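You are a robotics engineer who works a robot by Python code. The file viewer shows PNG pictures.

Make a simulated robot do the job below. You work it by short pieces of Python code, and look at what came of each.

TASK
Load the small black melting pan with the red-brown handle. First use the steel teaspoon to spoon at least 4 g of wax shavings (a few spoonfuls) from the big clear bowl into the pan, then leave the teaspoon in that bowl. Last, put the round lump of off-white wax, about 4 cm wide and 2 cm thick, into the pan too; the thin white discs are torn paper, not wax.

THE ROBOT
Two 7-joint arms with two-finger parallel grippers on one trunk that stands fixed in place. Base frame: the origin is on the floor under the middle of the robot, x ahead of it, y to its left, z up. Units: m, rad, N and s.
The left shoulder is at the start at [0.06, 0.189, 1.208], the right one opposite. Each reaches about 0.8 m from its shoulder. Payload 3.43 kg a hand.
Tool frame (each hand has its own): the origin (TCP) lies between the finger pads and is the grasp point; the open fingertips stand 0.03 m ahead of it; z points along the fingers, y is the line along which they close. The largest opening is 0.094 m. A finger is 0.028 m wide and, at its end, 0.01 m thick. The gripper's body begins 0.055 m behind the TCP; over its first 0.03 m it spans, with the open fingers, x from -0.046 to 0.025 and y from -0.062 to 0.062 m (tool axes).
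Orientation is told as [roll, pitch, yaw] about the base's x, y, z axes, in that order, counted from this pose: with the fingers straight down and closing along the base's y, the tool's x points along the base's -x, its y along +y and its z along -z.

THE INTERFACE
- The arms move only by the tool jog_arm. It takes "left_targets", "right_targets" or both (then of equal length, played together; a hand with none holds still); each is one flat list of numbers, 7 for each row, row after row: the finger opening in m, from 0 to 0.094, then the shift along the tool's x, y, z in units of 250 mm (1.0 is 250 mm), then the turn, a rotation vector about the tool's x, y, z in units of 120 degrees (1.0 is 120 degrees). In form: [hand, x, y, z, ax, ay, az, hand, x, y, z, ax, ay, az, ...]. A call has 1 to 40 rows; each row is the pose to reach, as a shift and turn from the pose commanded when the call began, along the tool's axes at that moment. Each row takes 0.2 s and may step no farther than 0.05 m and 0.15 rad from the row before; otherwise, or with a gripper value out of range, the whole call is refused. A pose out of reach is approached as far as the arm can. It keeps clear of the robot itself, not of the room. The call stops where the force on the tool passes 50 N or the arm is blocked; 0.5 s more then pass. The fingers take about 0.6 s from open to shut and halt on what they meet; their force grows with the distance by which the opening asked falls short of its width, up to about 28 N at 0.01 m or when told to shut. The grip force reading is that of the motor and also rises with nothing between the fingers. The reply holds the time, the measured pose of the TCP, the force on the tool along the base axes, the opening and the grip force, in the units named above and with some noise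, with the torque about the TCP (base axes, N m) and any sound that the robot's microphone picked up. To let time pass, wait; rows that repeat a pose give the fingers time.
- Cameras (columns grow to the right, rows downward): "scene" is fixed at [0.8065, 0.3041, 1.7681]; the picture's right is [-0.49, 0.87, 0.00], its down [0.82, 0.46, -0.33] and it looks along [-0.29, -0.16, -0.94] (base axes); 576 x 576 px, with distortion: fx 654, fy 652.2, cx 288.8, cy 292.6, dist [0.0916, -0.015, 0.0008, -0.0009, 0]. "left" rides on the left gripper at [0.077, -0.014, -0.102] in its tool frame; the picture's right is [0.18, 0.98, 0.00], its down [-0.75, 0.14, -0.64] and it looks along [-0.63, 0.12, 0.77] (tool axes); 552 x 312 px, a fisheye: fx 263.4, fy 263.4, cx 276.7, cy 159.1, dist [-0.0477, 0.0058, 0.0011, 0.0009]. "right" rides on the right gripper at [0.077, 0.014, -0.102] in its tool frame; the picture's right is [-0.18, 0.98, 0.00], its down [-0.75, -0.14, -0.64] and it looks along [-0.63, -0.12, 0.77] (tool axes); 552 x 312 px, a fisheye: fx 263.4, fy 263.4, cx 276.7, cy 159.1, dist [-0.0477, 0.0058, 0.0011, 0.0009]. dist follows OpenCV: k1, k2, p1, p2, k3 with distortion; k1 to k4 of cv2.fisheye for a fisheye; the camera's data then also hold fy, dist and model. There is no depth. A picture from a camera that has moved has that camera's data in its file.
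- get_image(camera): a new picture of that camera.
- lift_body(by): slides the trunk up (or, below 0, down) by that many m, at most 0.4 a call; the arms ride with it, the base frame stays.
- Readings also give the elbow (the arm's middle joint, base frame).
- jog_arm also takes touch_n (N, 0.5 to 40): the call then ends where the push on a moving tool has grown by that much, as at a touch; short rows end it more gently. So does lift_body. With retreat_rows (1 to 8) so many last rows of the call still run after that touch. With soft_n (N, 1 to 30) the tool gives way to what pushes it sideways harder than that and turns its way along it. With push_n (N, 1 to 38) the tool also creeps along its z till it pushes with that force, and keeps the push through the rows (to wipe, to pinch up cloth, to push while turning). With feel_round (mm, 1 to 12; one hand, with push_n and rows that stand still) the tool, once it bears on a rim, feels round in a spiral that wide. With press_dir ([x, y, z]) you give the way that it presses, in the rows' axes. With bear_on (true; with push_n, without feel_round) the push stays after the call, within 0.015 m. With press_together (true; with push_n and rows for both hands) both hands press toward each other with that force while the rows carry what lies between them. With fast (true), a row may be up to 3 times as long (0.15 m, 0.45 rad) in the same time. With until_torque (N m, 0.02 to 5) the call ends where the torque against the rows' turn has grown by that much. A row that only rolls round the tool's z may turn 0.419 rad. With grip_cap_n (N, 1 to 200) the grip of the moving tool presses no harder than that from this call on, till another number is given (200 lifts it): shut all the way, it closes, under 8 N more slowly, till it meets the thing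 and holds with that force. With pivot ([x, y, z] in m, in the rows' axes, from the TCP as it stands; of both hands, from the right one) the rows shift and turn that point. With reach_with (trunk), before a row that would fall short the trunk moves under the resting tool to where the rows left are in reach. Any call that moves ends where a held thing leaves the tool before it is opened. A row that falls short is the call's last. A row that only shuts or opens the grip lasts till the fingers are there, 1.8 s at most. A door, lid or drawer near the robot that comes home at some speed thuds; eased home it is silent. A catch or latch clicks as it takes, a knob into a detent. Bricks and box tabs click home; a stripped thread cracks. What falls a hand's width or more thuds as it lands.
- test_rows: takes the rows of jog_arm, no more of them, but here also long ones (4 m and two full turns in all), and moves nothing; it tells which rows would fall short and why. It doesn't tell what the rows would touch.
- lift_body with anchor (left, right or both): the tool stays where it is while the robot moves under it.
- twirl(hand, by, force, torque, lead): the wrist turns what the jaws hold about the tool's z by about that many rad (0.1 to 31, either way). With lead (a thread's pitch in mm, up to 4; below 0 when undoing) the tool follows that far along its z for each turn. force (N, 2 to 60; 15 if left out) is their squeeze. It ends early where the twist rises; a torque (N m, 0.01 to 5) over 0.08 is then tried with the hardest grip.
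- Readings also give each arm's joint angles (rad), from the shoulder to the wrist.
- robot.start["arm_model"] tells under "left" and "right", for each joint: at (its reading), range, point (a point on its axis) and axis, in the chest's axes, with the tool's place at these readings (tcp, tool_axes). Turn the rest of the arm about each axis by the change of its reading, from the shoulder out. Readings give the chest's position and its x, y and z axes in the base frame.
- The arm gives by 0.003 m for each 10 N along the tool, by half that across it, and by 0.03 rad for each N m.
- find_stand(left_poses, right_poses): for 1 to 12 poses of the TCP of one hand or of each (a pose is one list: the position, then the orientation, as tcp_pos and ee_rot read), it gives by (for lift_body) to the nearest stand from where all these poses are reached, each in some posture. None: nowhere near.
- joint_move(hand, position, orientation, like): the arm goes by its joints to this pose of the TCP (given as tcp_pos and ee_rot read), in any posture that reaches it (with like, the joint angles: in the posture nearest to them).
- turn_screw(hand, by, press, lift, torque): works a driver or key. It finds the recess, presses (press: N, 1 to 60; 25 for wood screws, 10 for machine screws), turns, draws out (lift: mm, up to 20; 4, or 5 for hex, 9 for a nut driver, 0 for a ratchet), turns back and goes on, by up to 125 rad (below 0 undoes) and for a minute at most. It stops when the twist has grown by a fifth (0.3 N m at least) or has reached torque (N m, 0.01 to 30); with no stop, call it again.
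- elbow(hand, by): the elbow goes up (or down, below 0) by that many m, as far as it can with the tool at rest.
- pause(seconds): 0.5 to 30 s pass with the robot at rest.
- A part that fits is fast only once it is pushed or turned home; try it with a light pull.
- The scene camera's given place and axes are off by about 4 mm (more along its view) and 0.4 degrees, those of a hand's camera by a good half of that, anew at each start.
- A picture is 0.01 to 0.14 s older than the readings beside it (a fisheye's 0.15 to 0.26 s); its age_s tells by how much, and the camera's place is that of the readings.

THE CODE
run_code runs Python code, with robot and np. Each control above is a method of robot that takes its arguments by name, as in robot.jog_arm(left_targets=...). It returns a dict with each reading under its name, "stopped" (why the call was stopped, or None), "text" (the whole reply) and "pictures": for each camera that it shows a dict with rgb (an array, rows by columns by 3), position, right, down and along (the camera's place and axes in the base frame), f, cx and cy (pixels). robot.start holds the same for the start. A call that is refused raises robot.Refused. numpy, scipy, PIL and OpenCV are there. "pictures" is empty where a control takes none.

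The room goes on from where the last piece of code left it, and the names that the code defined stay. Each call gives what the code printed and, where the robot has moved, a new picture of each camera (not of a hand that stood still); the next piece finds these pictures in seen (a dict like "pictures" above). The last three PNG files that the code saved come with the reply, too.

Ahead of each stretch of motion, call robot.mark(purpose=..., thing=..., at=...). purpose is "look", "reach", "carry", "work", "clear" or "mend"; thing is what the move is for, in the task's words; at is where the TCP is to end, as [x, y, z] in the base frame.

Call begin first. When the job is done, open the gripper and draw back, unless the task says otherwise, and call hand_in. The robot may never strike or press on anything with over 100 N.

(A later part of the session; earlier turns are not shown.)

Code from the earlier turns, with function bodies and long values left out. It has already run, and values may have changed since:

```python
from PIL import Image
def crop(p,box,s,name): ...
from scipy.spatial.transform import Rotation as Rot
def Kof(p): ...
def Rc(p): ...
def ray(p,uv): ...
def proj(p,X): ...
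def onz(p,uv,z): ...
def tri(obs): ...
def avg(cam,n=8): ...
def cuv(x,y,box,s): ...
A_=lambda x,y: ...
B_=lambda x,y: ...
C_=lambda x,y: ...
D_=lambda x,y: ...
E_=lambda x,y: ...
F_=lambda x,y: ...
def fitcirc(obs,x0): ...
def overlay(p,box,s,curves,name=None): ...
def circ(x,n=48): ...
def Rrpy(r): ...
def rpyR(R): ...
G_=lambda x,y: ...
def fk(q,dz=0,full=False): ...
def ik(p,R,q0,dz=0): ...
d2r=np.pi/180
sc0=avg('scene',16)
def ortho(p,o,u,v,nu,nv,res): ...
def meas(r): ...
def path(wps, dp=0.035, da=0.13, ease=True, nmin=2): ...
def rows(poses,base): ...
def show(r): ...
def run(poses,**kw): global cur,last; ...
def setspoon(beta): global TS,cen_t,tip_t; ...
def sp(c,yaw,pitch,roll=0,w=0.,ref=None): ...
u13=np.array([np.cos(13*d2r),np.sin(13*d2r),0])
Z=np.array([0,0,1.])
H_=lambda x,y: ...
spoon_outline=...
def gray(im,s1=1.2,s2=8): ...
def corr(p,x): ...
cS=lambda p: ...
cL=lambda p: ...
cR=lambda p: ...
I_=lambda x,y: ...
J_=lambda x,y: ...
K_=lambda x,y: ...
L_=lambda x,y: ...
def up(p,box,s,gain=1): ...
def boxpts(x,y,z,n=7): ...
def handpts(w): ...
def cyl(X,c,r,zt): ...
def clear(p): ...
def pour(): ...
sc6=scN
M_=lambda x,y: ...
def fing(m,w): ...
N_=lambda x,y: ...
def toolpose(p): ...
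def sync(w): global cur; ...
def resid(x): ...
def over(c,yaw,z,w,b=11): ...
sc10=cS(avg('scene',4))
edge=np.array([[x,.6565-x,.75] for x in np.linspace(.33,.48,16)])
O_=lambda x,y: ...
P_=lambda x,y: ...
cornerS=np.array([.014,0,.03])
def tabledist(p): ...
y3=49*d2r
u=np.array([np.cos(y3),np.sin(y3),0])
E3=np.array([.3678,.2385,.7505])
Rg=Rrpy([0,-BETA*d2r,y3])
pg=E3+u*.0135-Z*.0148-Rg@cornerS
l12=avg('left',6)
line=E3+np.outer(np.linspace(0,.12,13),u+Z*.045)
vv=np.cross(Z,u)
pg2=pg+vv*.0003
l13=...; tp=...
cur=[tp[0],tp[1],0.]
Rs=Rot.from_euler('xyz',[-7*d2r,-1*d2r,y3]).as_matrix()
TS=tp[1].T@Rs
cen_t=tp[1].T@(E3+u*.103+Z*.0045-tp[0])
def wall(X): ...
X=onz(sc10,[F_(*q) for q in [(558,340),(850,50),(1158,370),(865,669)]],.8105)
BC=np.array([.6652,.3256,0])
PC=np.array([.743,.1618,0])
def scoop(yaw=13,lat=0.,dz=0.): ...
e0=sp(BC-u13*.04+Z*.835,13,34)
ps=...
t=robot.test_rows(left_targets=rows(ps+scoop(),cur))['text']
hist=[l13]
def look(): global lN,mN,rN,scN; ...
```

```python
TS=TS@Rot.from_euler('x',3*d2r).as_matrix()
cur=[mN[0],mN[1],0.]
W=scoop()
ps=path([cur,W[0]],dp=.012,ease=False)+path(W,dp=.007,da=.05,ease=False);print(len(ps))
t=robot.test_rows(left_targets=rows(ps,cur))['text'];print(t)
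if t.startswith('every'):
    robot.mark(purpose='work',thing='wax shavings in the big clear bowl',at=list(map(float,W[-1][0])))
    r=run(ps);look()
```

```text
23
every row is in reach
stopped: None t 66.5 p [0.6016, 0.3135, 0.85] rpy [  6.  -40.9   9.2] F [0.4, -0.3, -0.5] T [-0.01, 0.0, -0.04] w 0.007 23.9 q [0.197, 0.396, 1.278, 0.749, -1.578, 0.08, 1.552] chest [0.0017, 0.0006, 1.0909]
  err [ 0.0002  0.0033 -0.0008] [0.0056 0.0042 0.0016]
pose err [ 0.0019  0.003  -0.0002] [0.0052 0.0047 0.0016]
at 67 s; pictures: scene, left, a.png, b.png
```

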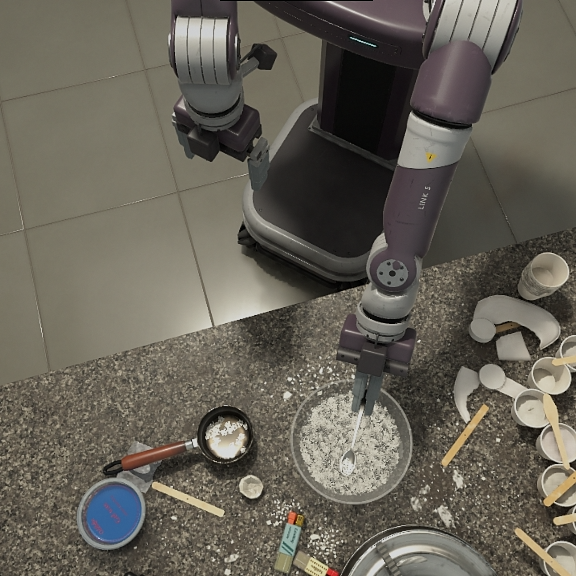

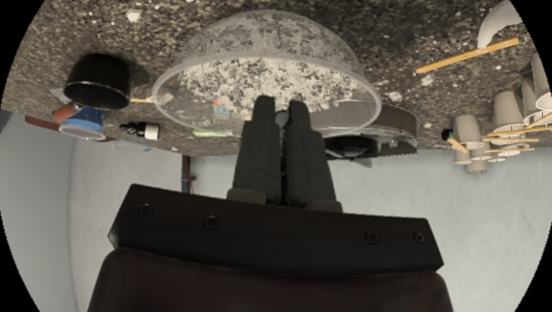

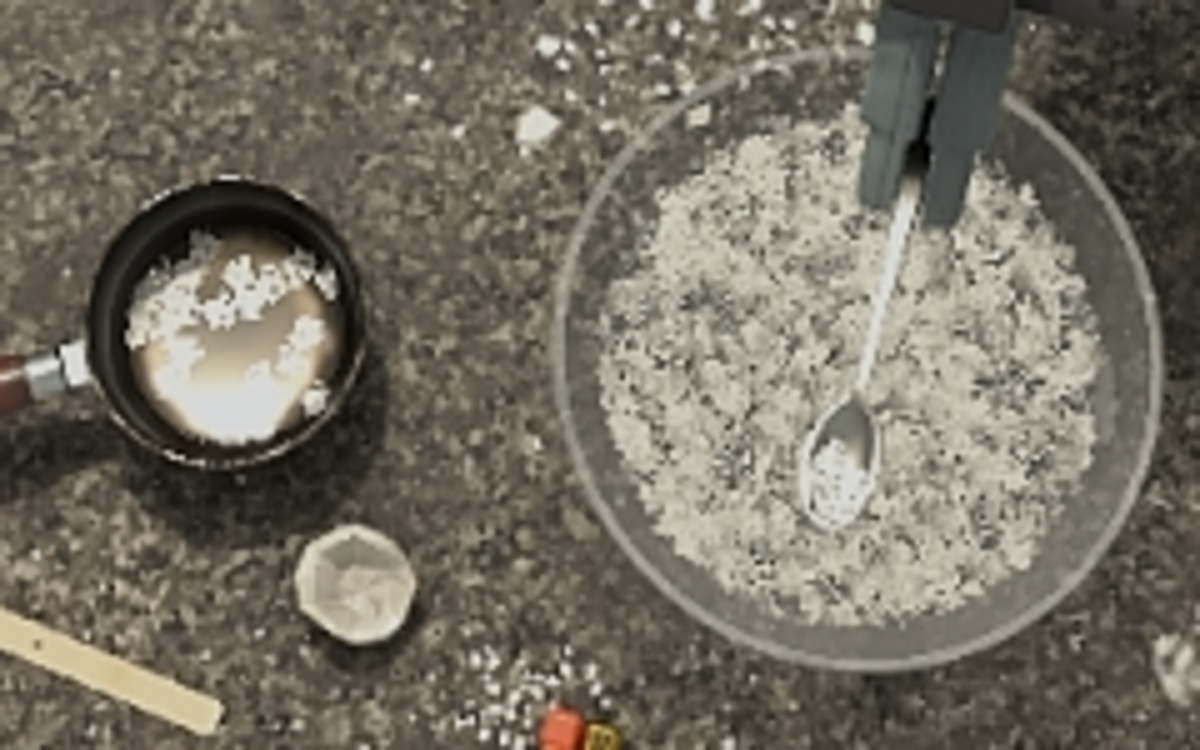

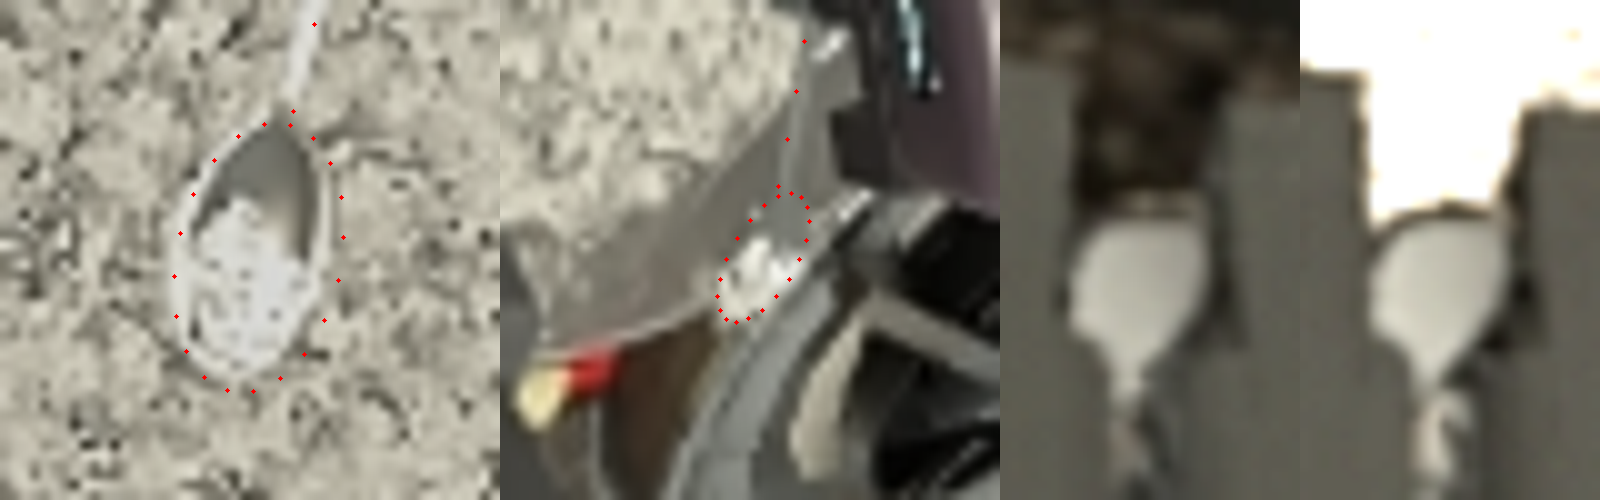

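```python
cs=[circ([BC[0],BC[1],.8105,.085]),circ([BC[0],BC[1],.784,.074]),circ([BC[0],BC[1],.766,.064]),circ([BC[0],BC[1],.751,.05])]
overlay(cL(lN),(140,0,400,160),5,cs,'a.png')
overlay(cL(l12),(80,110,220,200),8,cs,'b.png')
# wax surface heights by stereo between this and earlier views are noisy; show change of the bed instead
d=np.abs(scN['rgb'].astype(int)-sc0['rgb']).sum(2);crop(np.clip(d*2,0,255).astype(np.uint8),(280,370,420,520),6,'c.png')
```

```text
at 67 s; pictures: a.png, b.png, c.png
```

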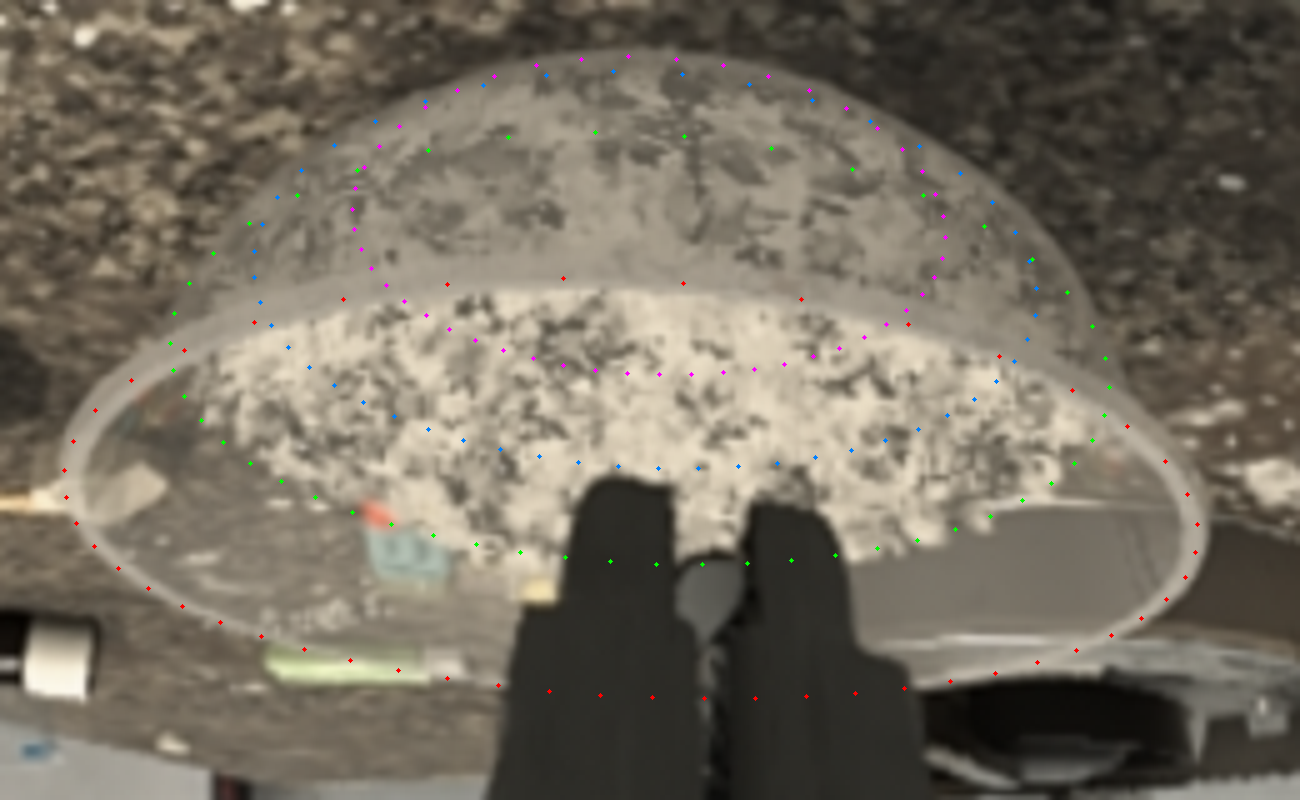

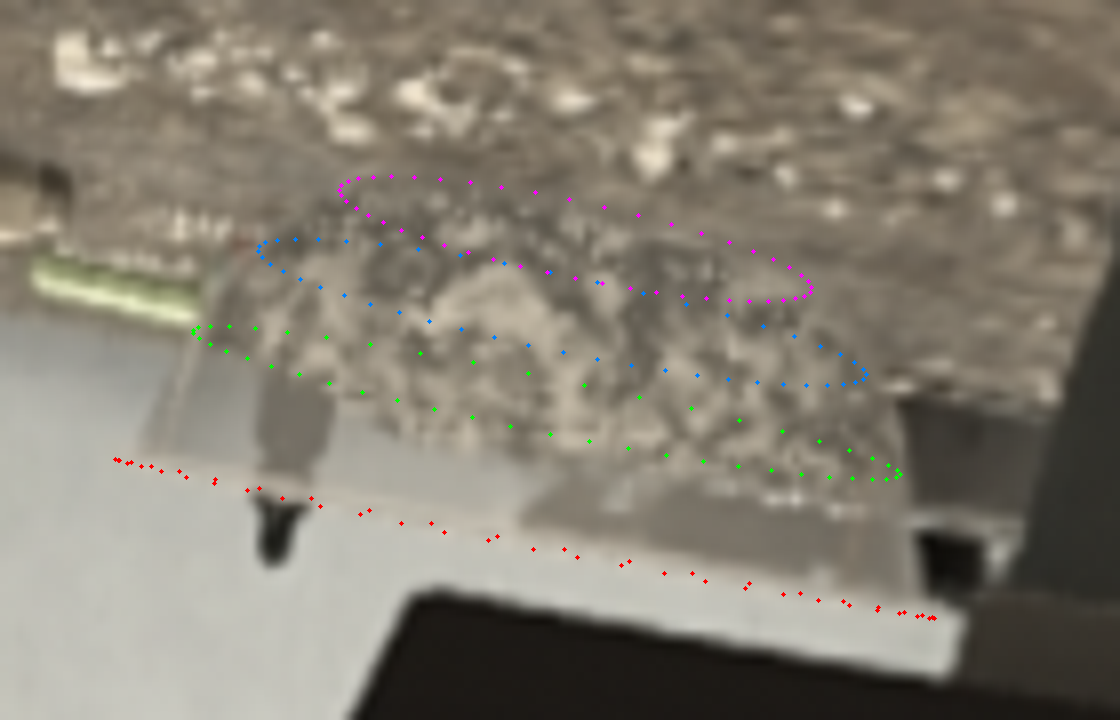

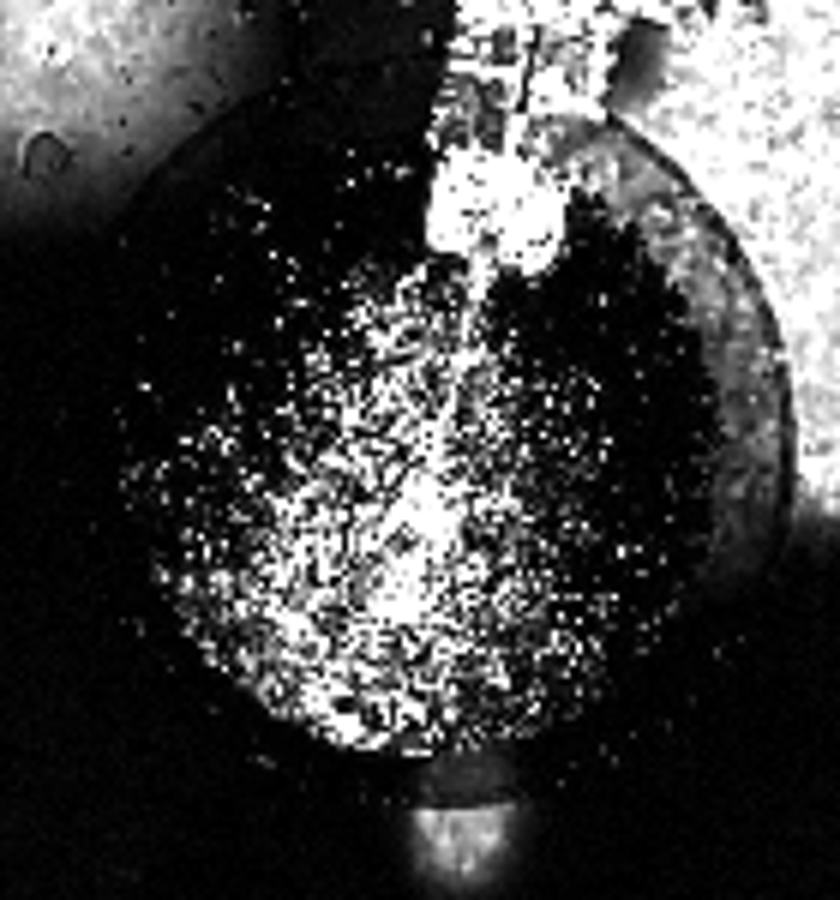

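```python
def wall(X):
    rr=np.hypot(X[:,0]-BC[0],X[:,1]-BC[1]);pr=np.array([[0,.754],[.046,.754],[.061,.766],[.072,.784],[.080,.811],[.087,.811]])
    t=np.linspace(0,5,200);P=np.c_[np.interp(t,range(6),pr[:,0]),np.interp(t,range(6),pr[:,1])]
    return np.hypot(rr[:,None]-P[:,0],X[:,2][:,None]-P[:,1]).min()
BC=np.array([.666,.3262,0])
def scoop(yaw=2,lat=0.,dz=0.):
    u=np.array([np.cos(yaw*d2r),np.sin(yaw*d2r),0]);v=np.cross(Z,u)
    W=[(-.010,.798,35),(.014,.780+dz,34),(.028,.770+dz,28),(.036,.771+dz,20),(.041,.779+dz*.7,13),(.044,.792,6),(.043,.815,1),(.040,.840,0)]
    return [sp(BC+u*s+v*lat+Z*z,yaw,pt) for s,z,pt in W]
def pour():
    return [sp([.733,.25,.843],-4,0),sp(PC+[.001,.02,.824],-8,0),sp(PC+[.0,.0,.812],-8,5,-4),sp(PC+[-.002,-.003,.804],3,23,-32),sp(PC+[-.002,-.003,.800],14,34,-62)]
cur=[mN[0],mN[1],0.]
W=scoop(2)
ps=path([cur,sp(BC+[.0,0,.825],5,24),W[0]],dp=.02,da=.12,ease=False)+path(W,dp=.007,da=.05,ease=False);print(len(ps))
for p in ps:
    H=p[0]+handpts(.007)@p[1].T;print(p[0]+p[1]@cen_t,round(wall(H),4),round(wall(spoon_outline(p)),4),round(H[:,2].min(),4))
print(robot.test_rows(left_targets=rows(ps+pour(),cur))['text'])
for p in path([W[-1]]+pour(),dp=.018,da=.12):
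    so=spoon_outline(p);print(clear(p),np.hypot(np.hypot(*(so[:,:2]-PC[:2]).T)-.041,so[:,2]-.789).min().round(3))
```

```text
27
[0.6895 0.3334 0.8401] 0.0225 0.0359 0.8295
[0.6805 0.3309 0.8385] 0.0262 0.0429 0.8371
[0.6728 0.3286 0.8335] 0.0303 0.0447 0.8413
[0.6666 0.3265 0.8261] 0.0322 0.043 0.8431
[0.6613 0.3257 0.8146] 0.0303 0.0373 0.8407
[0.656  0.3259 0.798 ] 0.0228 0.0271 0.833
[0.6622 0.3261 0.795 ] 0.0188 0.0279 0.8297
[0.6681 0.3263 0.7914] 0.0147 0.0272 0.8257
[0.6734 0.3265 0.7872] 0.0103 0.023 0.8211
[0.6782 0.3266 0.7823] 0.0077 0.0182 0.816
[0.6833 0.3268 0.7782] 0.0095 0.0145 0.81
[0.6883 0.327  0.7746] 0.0114 0.0114 0.8035
[0.6927 0.3271 0.771 ] 0.0127 0.0083 0.7968
[0.6961 0.3272 0.7695] 0.0126 0.0058 0.7911
[0.699  0.3274 0.7694] 0.0116 0.0043 0.7866
[0.7015 0.3274 0.7705] 0.0109 0.004 0.7833
[0.7037 0.3275 0.773 ] 0.0097 0.005 0.7814
[0.7057 0.3276 0.7761] 0.0092 0.0062 0.78
[0.7074 0.3276 0.7803] 0.0089 0.0071 0.7798
[0.7088 0.3277 0.7853] 0.0088 0.0089 0.7803
[0.7098 0.3277 0.7907] 0.0087 0.0112 0.7813
[0.7099 0.3277 0.7995] 0.0091 0.0137 0.7858
[0.7093 0.3277 0.8094] 0.0123 0.0169 0.7928
[0.7085 0.3277 0.8182] 0.0154 0.0181 0.7997
[0.7076 0.3277 0.8255] 0.0195 0.0201 0.8065
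[0.7067 0.3276 0.8327] 0.0241 0.024 0.8133
[0.706  0.3276 0.84  ] 0.028 0.0291 0.8201
every row is in reach
[0.0088 0.1414 0.0698] 0.122
[0.0099 0.1292 0.0709] 0.109
[0.0107 0.1138 0.0717] 0.093
[0.0111 0.0991 0.0721] 0.078
[0.0111 0.0859 0.0721] 0.065
[0.0095 0.0729 0.0693] 0.054
[0.0044 0.0598 0.0633] 0.045
[0.0158 0.0484 0.0568] 0.038
[0.0324 0.0411 0.0522] 0.032
[0.0462 0.0372 0.0499] 0.025
[0.0522 0.0366 0.05  ] 0.024
[0.0554 0.0373 0.0525] 0.025
[0.0585 0.0389 0.0565] 0.026
[0.0619 0.0408 0.061 ] 0.027
[0.0638 0.0422 0.0648] 0.027
[0.0629 0.0428 0.0674] 0.027
[0.0602 0.0433 0.0699] 0.027
[0.0564 0.0438 0.0725] 0.027
[0.0526 0.0442 0.0751] 0.027
[0.0496 0.0444 0.0764] 0.027
[0.0482 0.0445 0.0766] 0.027
[0.0478 0.0444 0.0766] 0.027
at 67 s; pictures: scene
```

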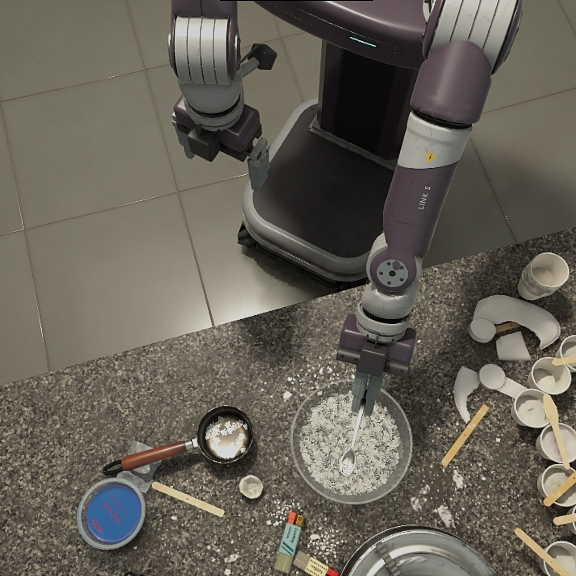

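```python
def scoop(yaw=2,lat=0.,dz=0.):
    u=np.array([np.cos(yaw*d2r),np.sin(yaw*d2r),0]);v=np.cross(Z,u)
    W=[(-.010,.798,35),(.013,.781+dz,34),(.026,.771+dz,28),(.033,.771+dz,20),(.039,.779+dz*.7,13),(.043,.792,6),(.042,.815,1),(.040,.846,0)]
    return [sp(BC+u*s+v*lat+Z*z,yaw,pt) for s,z,pt in W]
def pour():
    return [sp([.736,.232,.848],-5,0),sp(PC+[.001,.018,.826],-8,0),sp(PC+[.0,.0,.811],-8,5,-4),sp(PC+[-.002,-.003,.802],3,23,-32),sp(PC+[-.002,-.003,.798],14,34,-62)]
W=scoop(2)
ps=path([cur,sp(BC+[.0,0,.825],7,24),W[0]],dp=.02,da=.12,ease=False)+path(W,dp=.007,da=.05,ease=False);print(len(ps))
t=robot.test_rows(left_targets=rows(ps+pour(),cur))['text'];print(t)
if t.startswith('every'):
    robot.mark(purpose='work',thing='wax shavings in the big clear bowl',at=list(map(float,W[-1][0])))
    r=run(ps);look()
```

```text
28
every row is in reach
stopped: None t 73.6 p [0.604, 0.323, 0.86] rpy [  5.3 -41.2  -1.3] F [0.3, 0.1, -0.7] T [-0.02, -0.01, 0.02] w 0.007 23.3 q [0.283, 0.353, 1.393, 0.592, 0.916, 0.14, -1.141] chest [0.0019, 0.0007, 1.091]
  err [-0.0034 -0.0005  0.0012] [-0.0029 -0.0017  0.0037]
pose err [-0.003  -0.002   0.0021] [-0.005  -0.0028  0.002 ]
at 74 s; pictures: scene, left, a.png, b.png
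```

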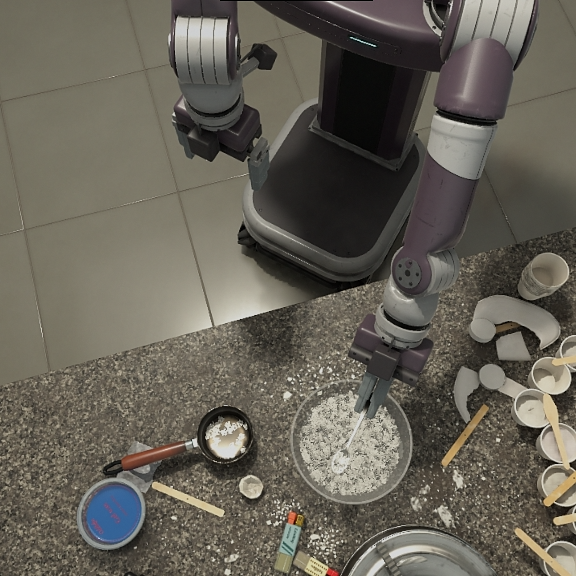

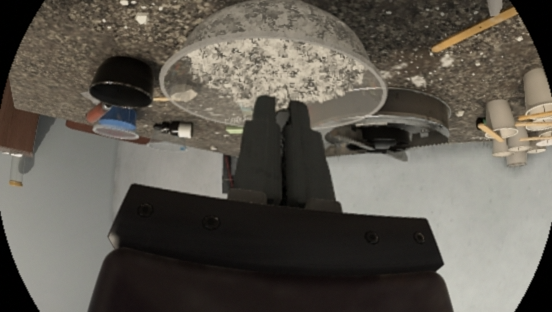

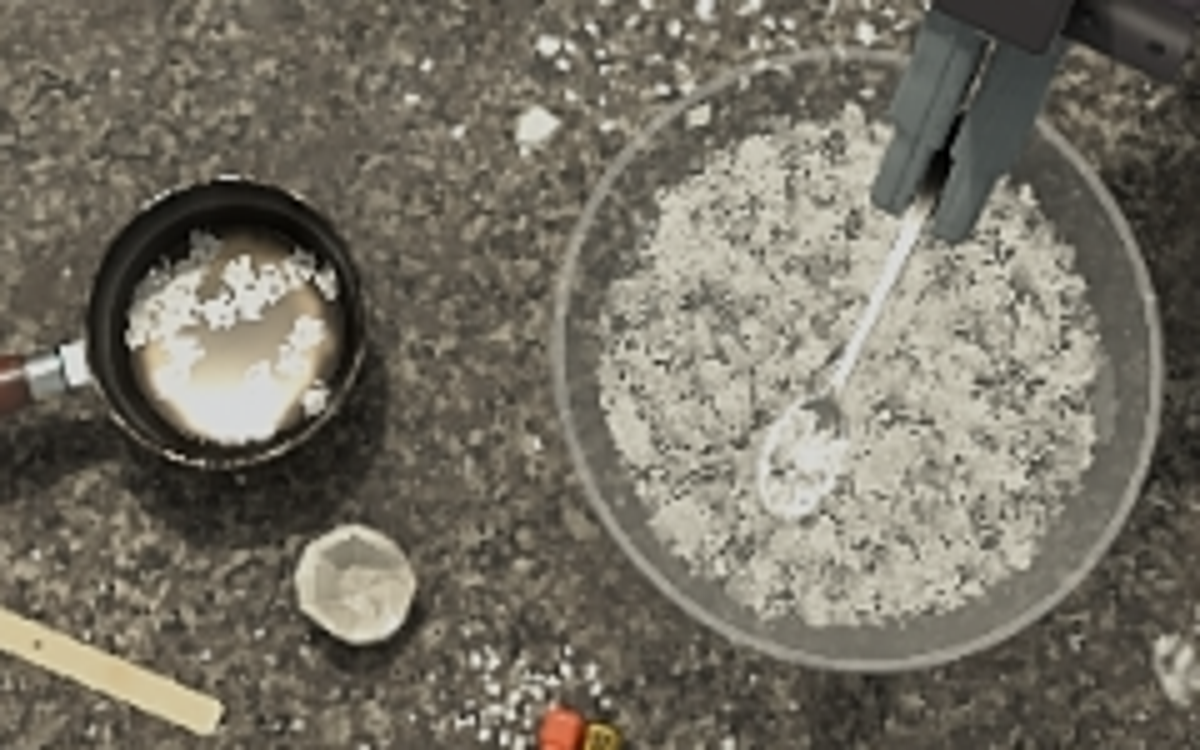

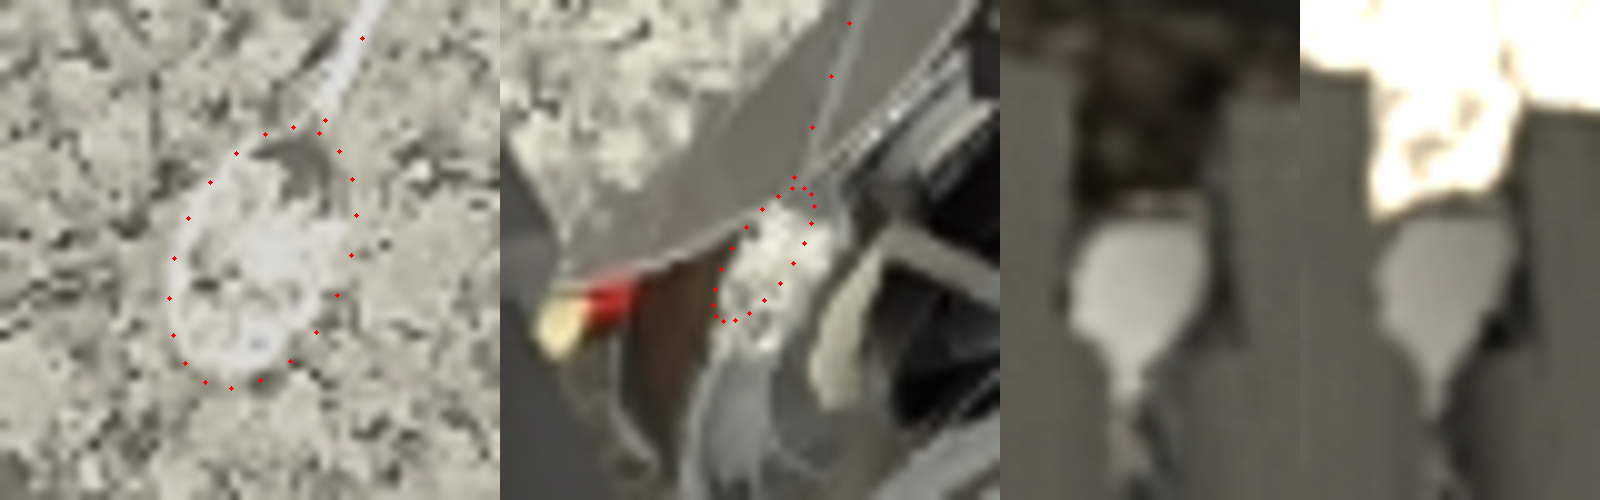

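```python
def blend(g=.5):
    global cur
    cur=[cur[0]+g*(mN[0]-cur[0]),Rot.from_rotvec(g*Rot.from_matrix(mN[1]@cur[1].T).as_rotvec()).as_matrix()@cur[1],cur[2]]
blend(.8)
loads=[];pans=[sc6]
def deliver():
    Wp=pour()
    p1=path([cur]+Wp[:3],dp=.018,da=.11);p2=path(Wp[2:],dp=.018,da=.12)
    t=robot.test_rows(left_targets=rows(p1+p2,cur))['text'];print(t)
    if not t.startswith('every'): return False
    robot.mark(purpose='carry',thing='wax shavings to the melting pan',at=list(map(float,p1[-1][0])))
    r=run(p1)
    if r['stopped']: return False
    loads.append(avg('scene',6))
    robot.mark(purpose='work',thing='wax shavings into the melting pan',at=list(map(float,p2[-1][0])))
    r=run(p2);return not r['stopped']
ok=deliver();look();pans.append(scN)
def panpic(): Image.fromarray(np.hstack([up(p,(193,402,258,467),9) for p in(pans[-2],loads[-1],pans[-1])])).save('c.png')
panpic()
```

```text
every row is in reach
stopped: None t 76.5 p [0.6478, 0.1761, 0.8332] rpy [  0.5 -36.2  -8.4] F [-1.3, -0.4, 0.3] T [-0.04, -0.01, -0.01] w 0.007 23.6 q [0.003, 0.719, 0.796, 0.929, 0.845, 0.106, -0.965] chest [0.002, 0.0004, 1.0914]
  err [0.001  0.0006 0.0008] [ 0.0051  0.0005 -0.0019]
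stopped: None t 79.9 p [0.6638, 0.1511, 0.8574] rpy [-45.1   7.4  48.4] F [0.0, 0.3, -0.4] T [-0.04, 0.0, 0.0] w 0.0069 24.1 q [0.141, 1.012, 0.358, 1.002, 1.237, 0.686, -0.223] chest [0.0023, 0.0005, 1.0914]
  err [ 0.0012  0.0005 -0.0012] [ 0.0009 -0.0011  0.0019]
pose err [ 0.002   0.0001 -0.0013] [ 0.0021 -0.0017  0.0009]
at 80 s; pictures: scene, left, a.png, b.png, c.png
```

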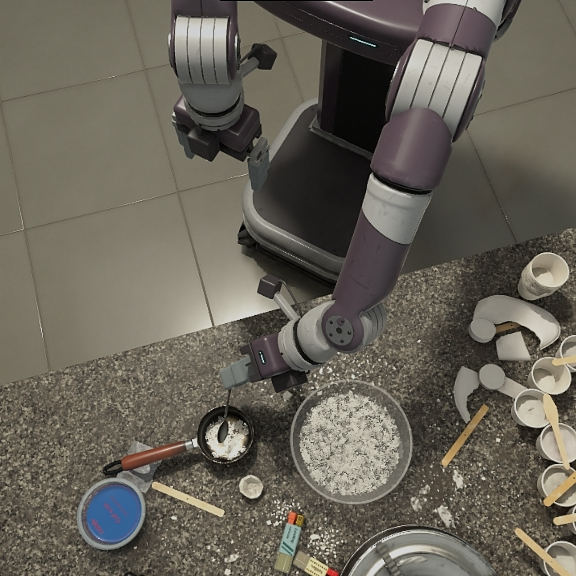

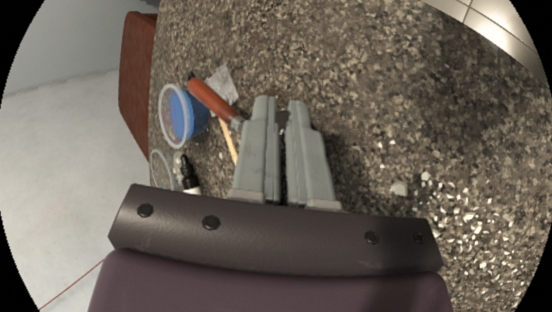

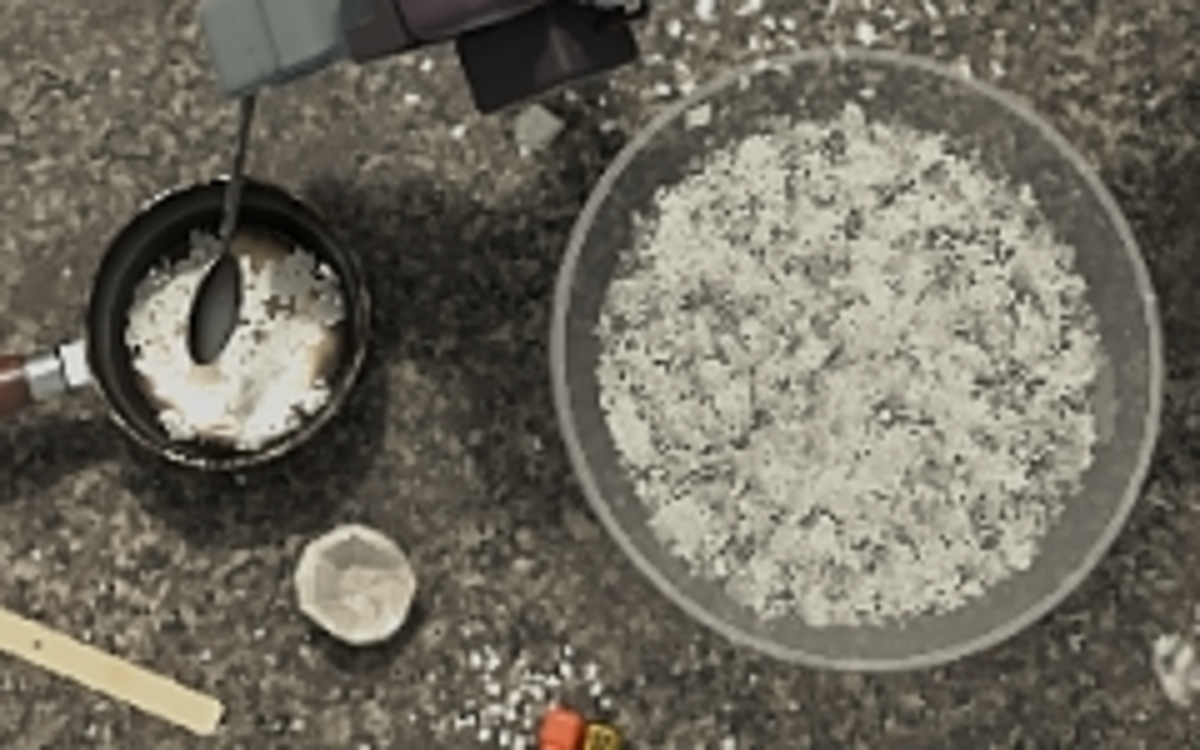

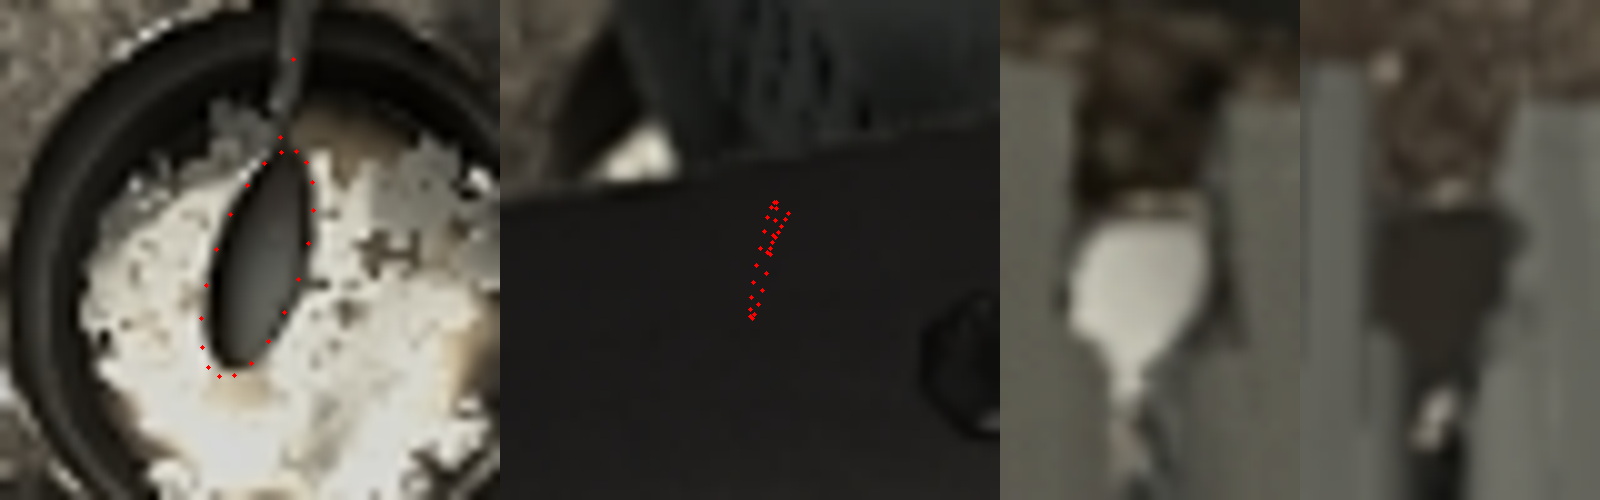

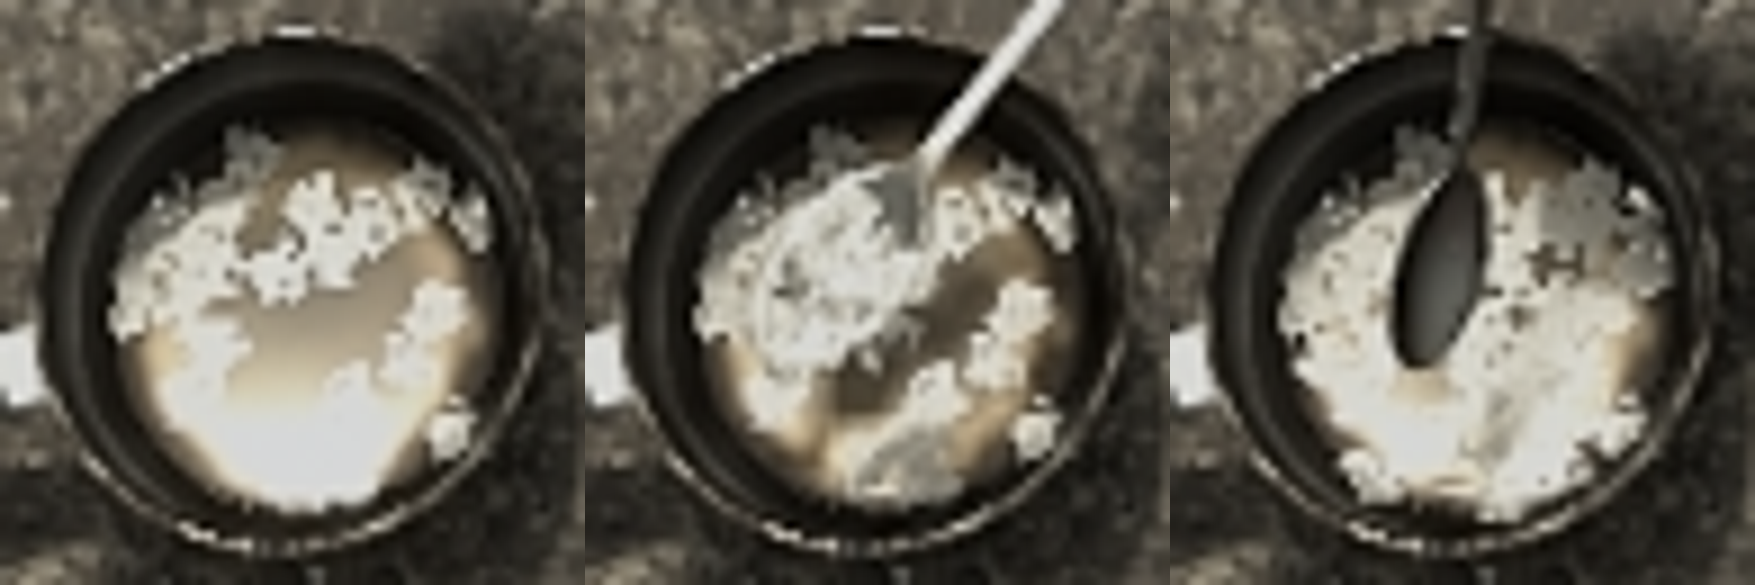

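```python
def again(yaw,lat,dz=0.,go=True):
    W=scoop(yaw,lat,dz)
    p1=path([cur,sp([.722,.205,.838],10,28,-42),sp([.680,.285,.838],(yaw+5)/2,28,-14),W[0]],dp=.028,da=.14,ease=False)
    p2=path(W,dp=.007,da=.05,ease=False);ps=p1+p2
    print(len(ps),'hand',min(wall(p[0]+handpts(.007)@p[1].T) for p in ps).round(4),'spoon',min(wall(spoon_outline(p)) for p in p1).round(4),min(wall(spoon_outline(p)) for p in p2).round(4),'pan',min(np.hypot(np.hypot(*(spoon_outline(p)[:,:2]-PC[:2]).T)-.041,spoon_outline(p)[:,2]-.789).min() for p in p1).round(4))
    t=robot.test_rows(left_targets=rows(ps,cur))['text'];print(t)
    if not t.startswith('every') or not go: return False
    robot.mark(purpose='work',thing='wax shavings in the big clear bowl',at=list(map(float,W[-1][0])))
    r=run(ps);return not r['stopped']
again(2,.014,go=False);again(5,.010,go=False);again(-4,-.008,go=False)
```

```text
32 hand 0.0045 spoon 0.0187 0.0047 pan 0.0273
every row is in reach
31 hand 0.0058 spoon 0.0183 0.0053 pan 0.0272
every row is in reach
32 hand 0.0046 spoon 0.019 0.0055 pan 0.0271
every row is in reach
at 80 s; pictures: scene
```

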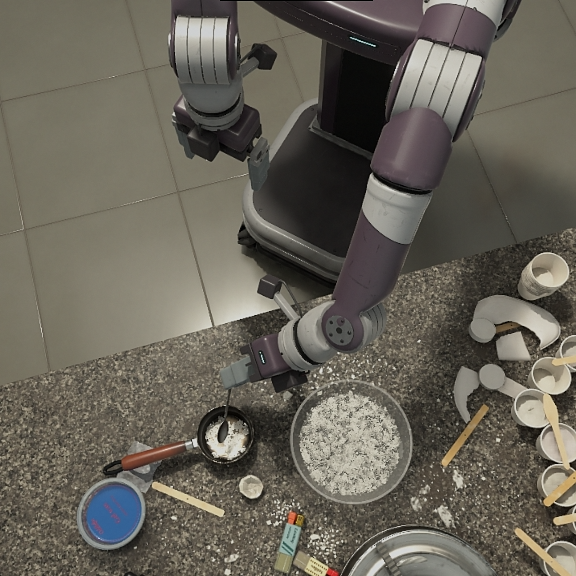

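```python
blend(.3);ok=again(4,.012);look()
```

```text
31 hand 0.0051 spoon 0.0184 0.005 pan 0.0271
every row is in reach
stopped: None t 87.3 p [0.606, 0.3342, 0.8582] rpy [  6.  -40.9   0.1] F [-0.4, -0.5, 0.5] T [0.01, 0.02, 0.0] w 0.0069 23.7 q [0.291, 0.386, 1.347, 0.611, 0.822, 0.122, -1.038] chest [0.0017, 0.0008, 1.0914]
  err [-0.0007  0.0008 -0.0006] [0.0062 0.0042 0.0006]
pose err [-0.0019 -0.0031  0.0001] [ 0.0063  0.0055 -0.0051]
at 87 s; pictures: scene, left, a.png, b.png
```

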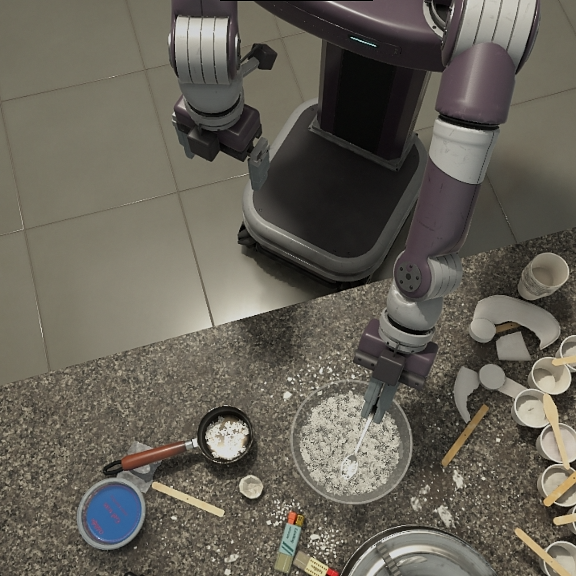

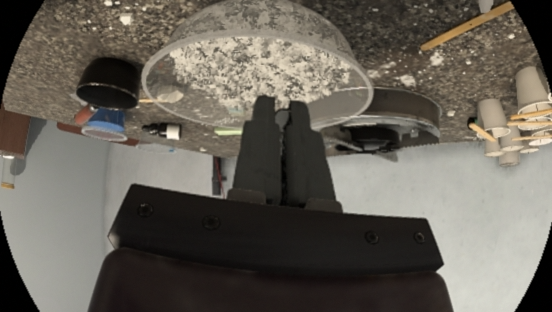

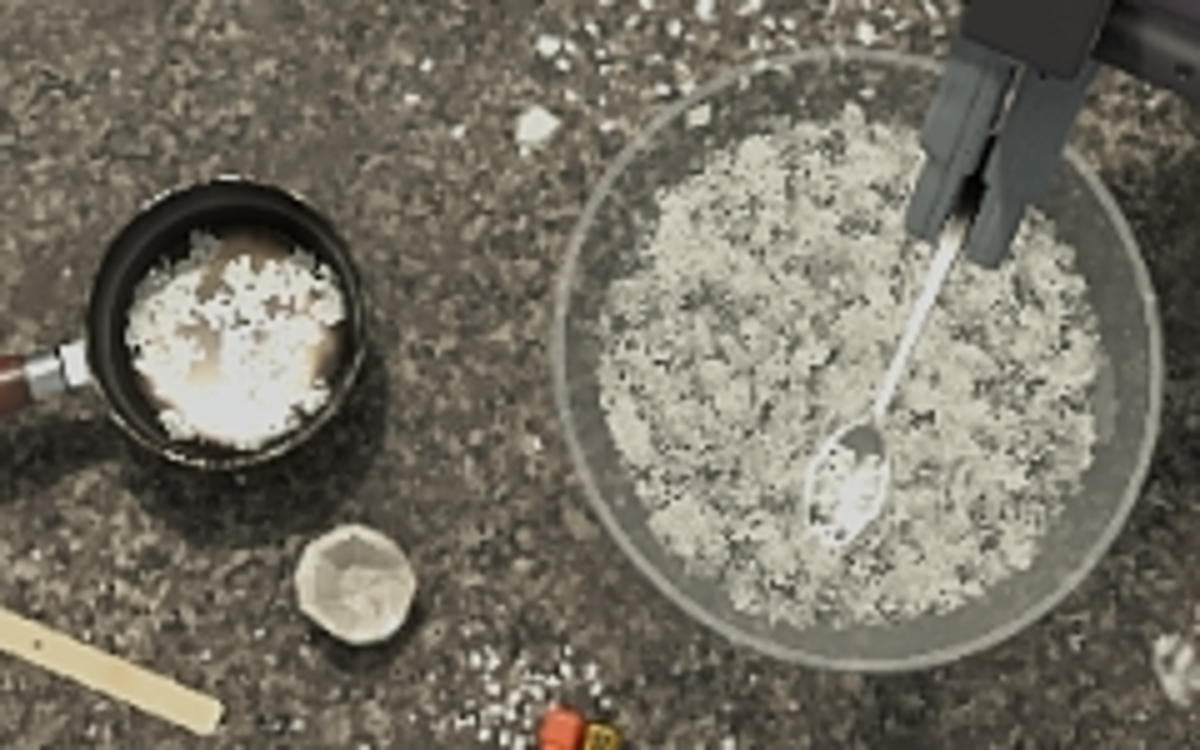

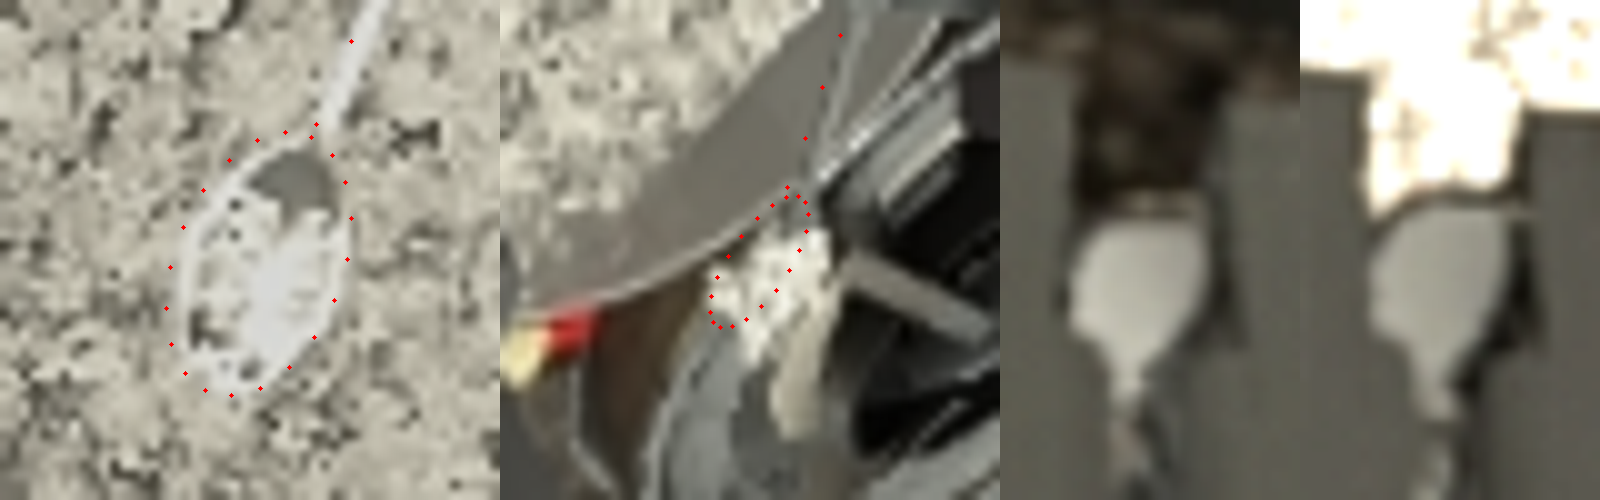

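```python
pans.append(scN);blend(.3)
ok=deliver()
if ok: ok=again(-3,-.008)
look();pans.append(scN);panpic()
```

```text
every row is in reach
stopped: None t 90.2 p [0.6472, 0.1777, 0.835] rpy [  0.2 -36.3  -8.3] F [0.1, 0.2, -1.0] T [0.0, 0.01, -0.04] w 0.0069 22.9 q [0.012, 0.707, 0.838, 0.885, 0.824, 0.12, -0.948] chest [0.0025, 0.0005, 1.0918]
  err [0.0004 0.0022 0.0026] [ 0.     -0.0008 -0.0034]
stopped: None t 93.5 p [0.6632, 0.1515, 0.8579] rpy [-45.1   7.7  48.2] F [0.0, 0.2, -0.4] T [0.03, 0.01, 0.05] w 0.0069 23.0 q [0.145, 1.0, 0.398, 0.962, 1.218, 0.7, -0.201] chest [0.0027, 0.0008, 1.0917]
  err [ 0.0006  0.0009 -0.0007] [-0.0028  0.0022 -0.0011]
32 hand 0.0046 spoon 0.0189 0.0055 pan 0.0271
every row is in reach
stopped: None t 100.5 p [0.6072, 0.3223, 0.8588] rpy [  5.5 -41.1  -6.9] F [-0.3, -0.8, -0.5] T [-0.03, 0.03, -0.01] w 0.0069 23.7 q [0.307, 0.384, 1.384, 0.557, 1.042, 0.216, -1.354] chest [0.0021, 0.0009, 1.0917]
  err [ 0.0002  0.0017 -0.    ] [ 0.0001 -0.0008 -0.0054]
pose err [0.0007 0.0004 0.0011] [-0.0009 -0.0011 -0.0065]
at 101 s; pictures: scene, left, a.png, b.png, c.png
```

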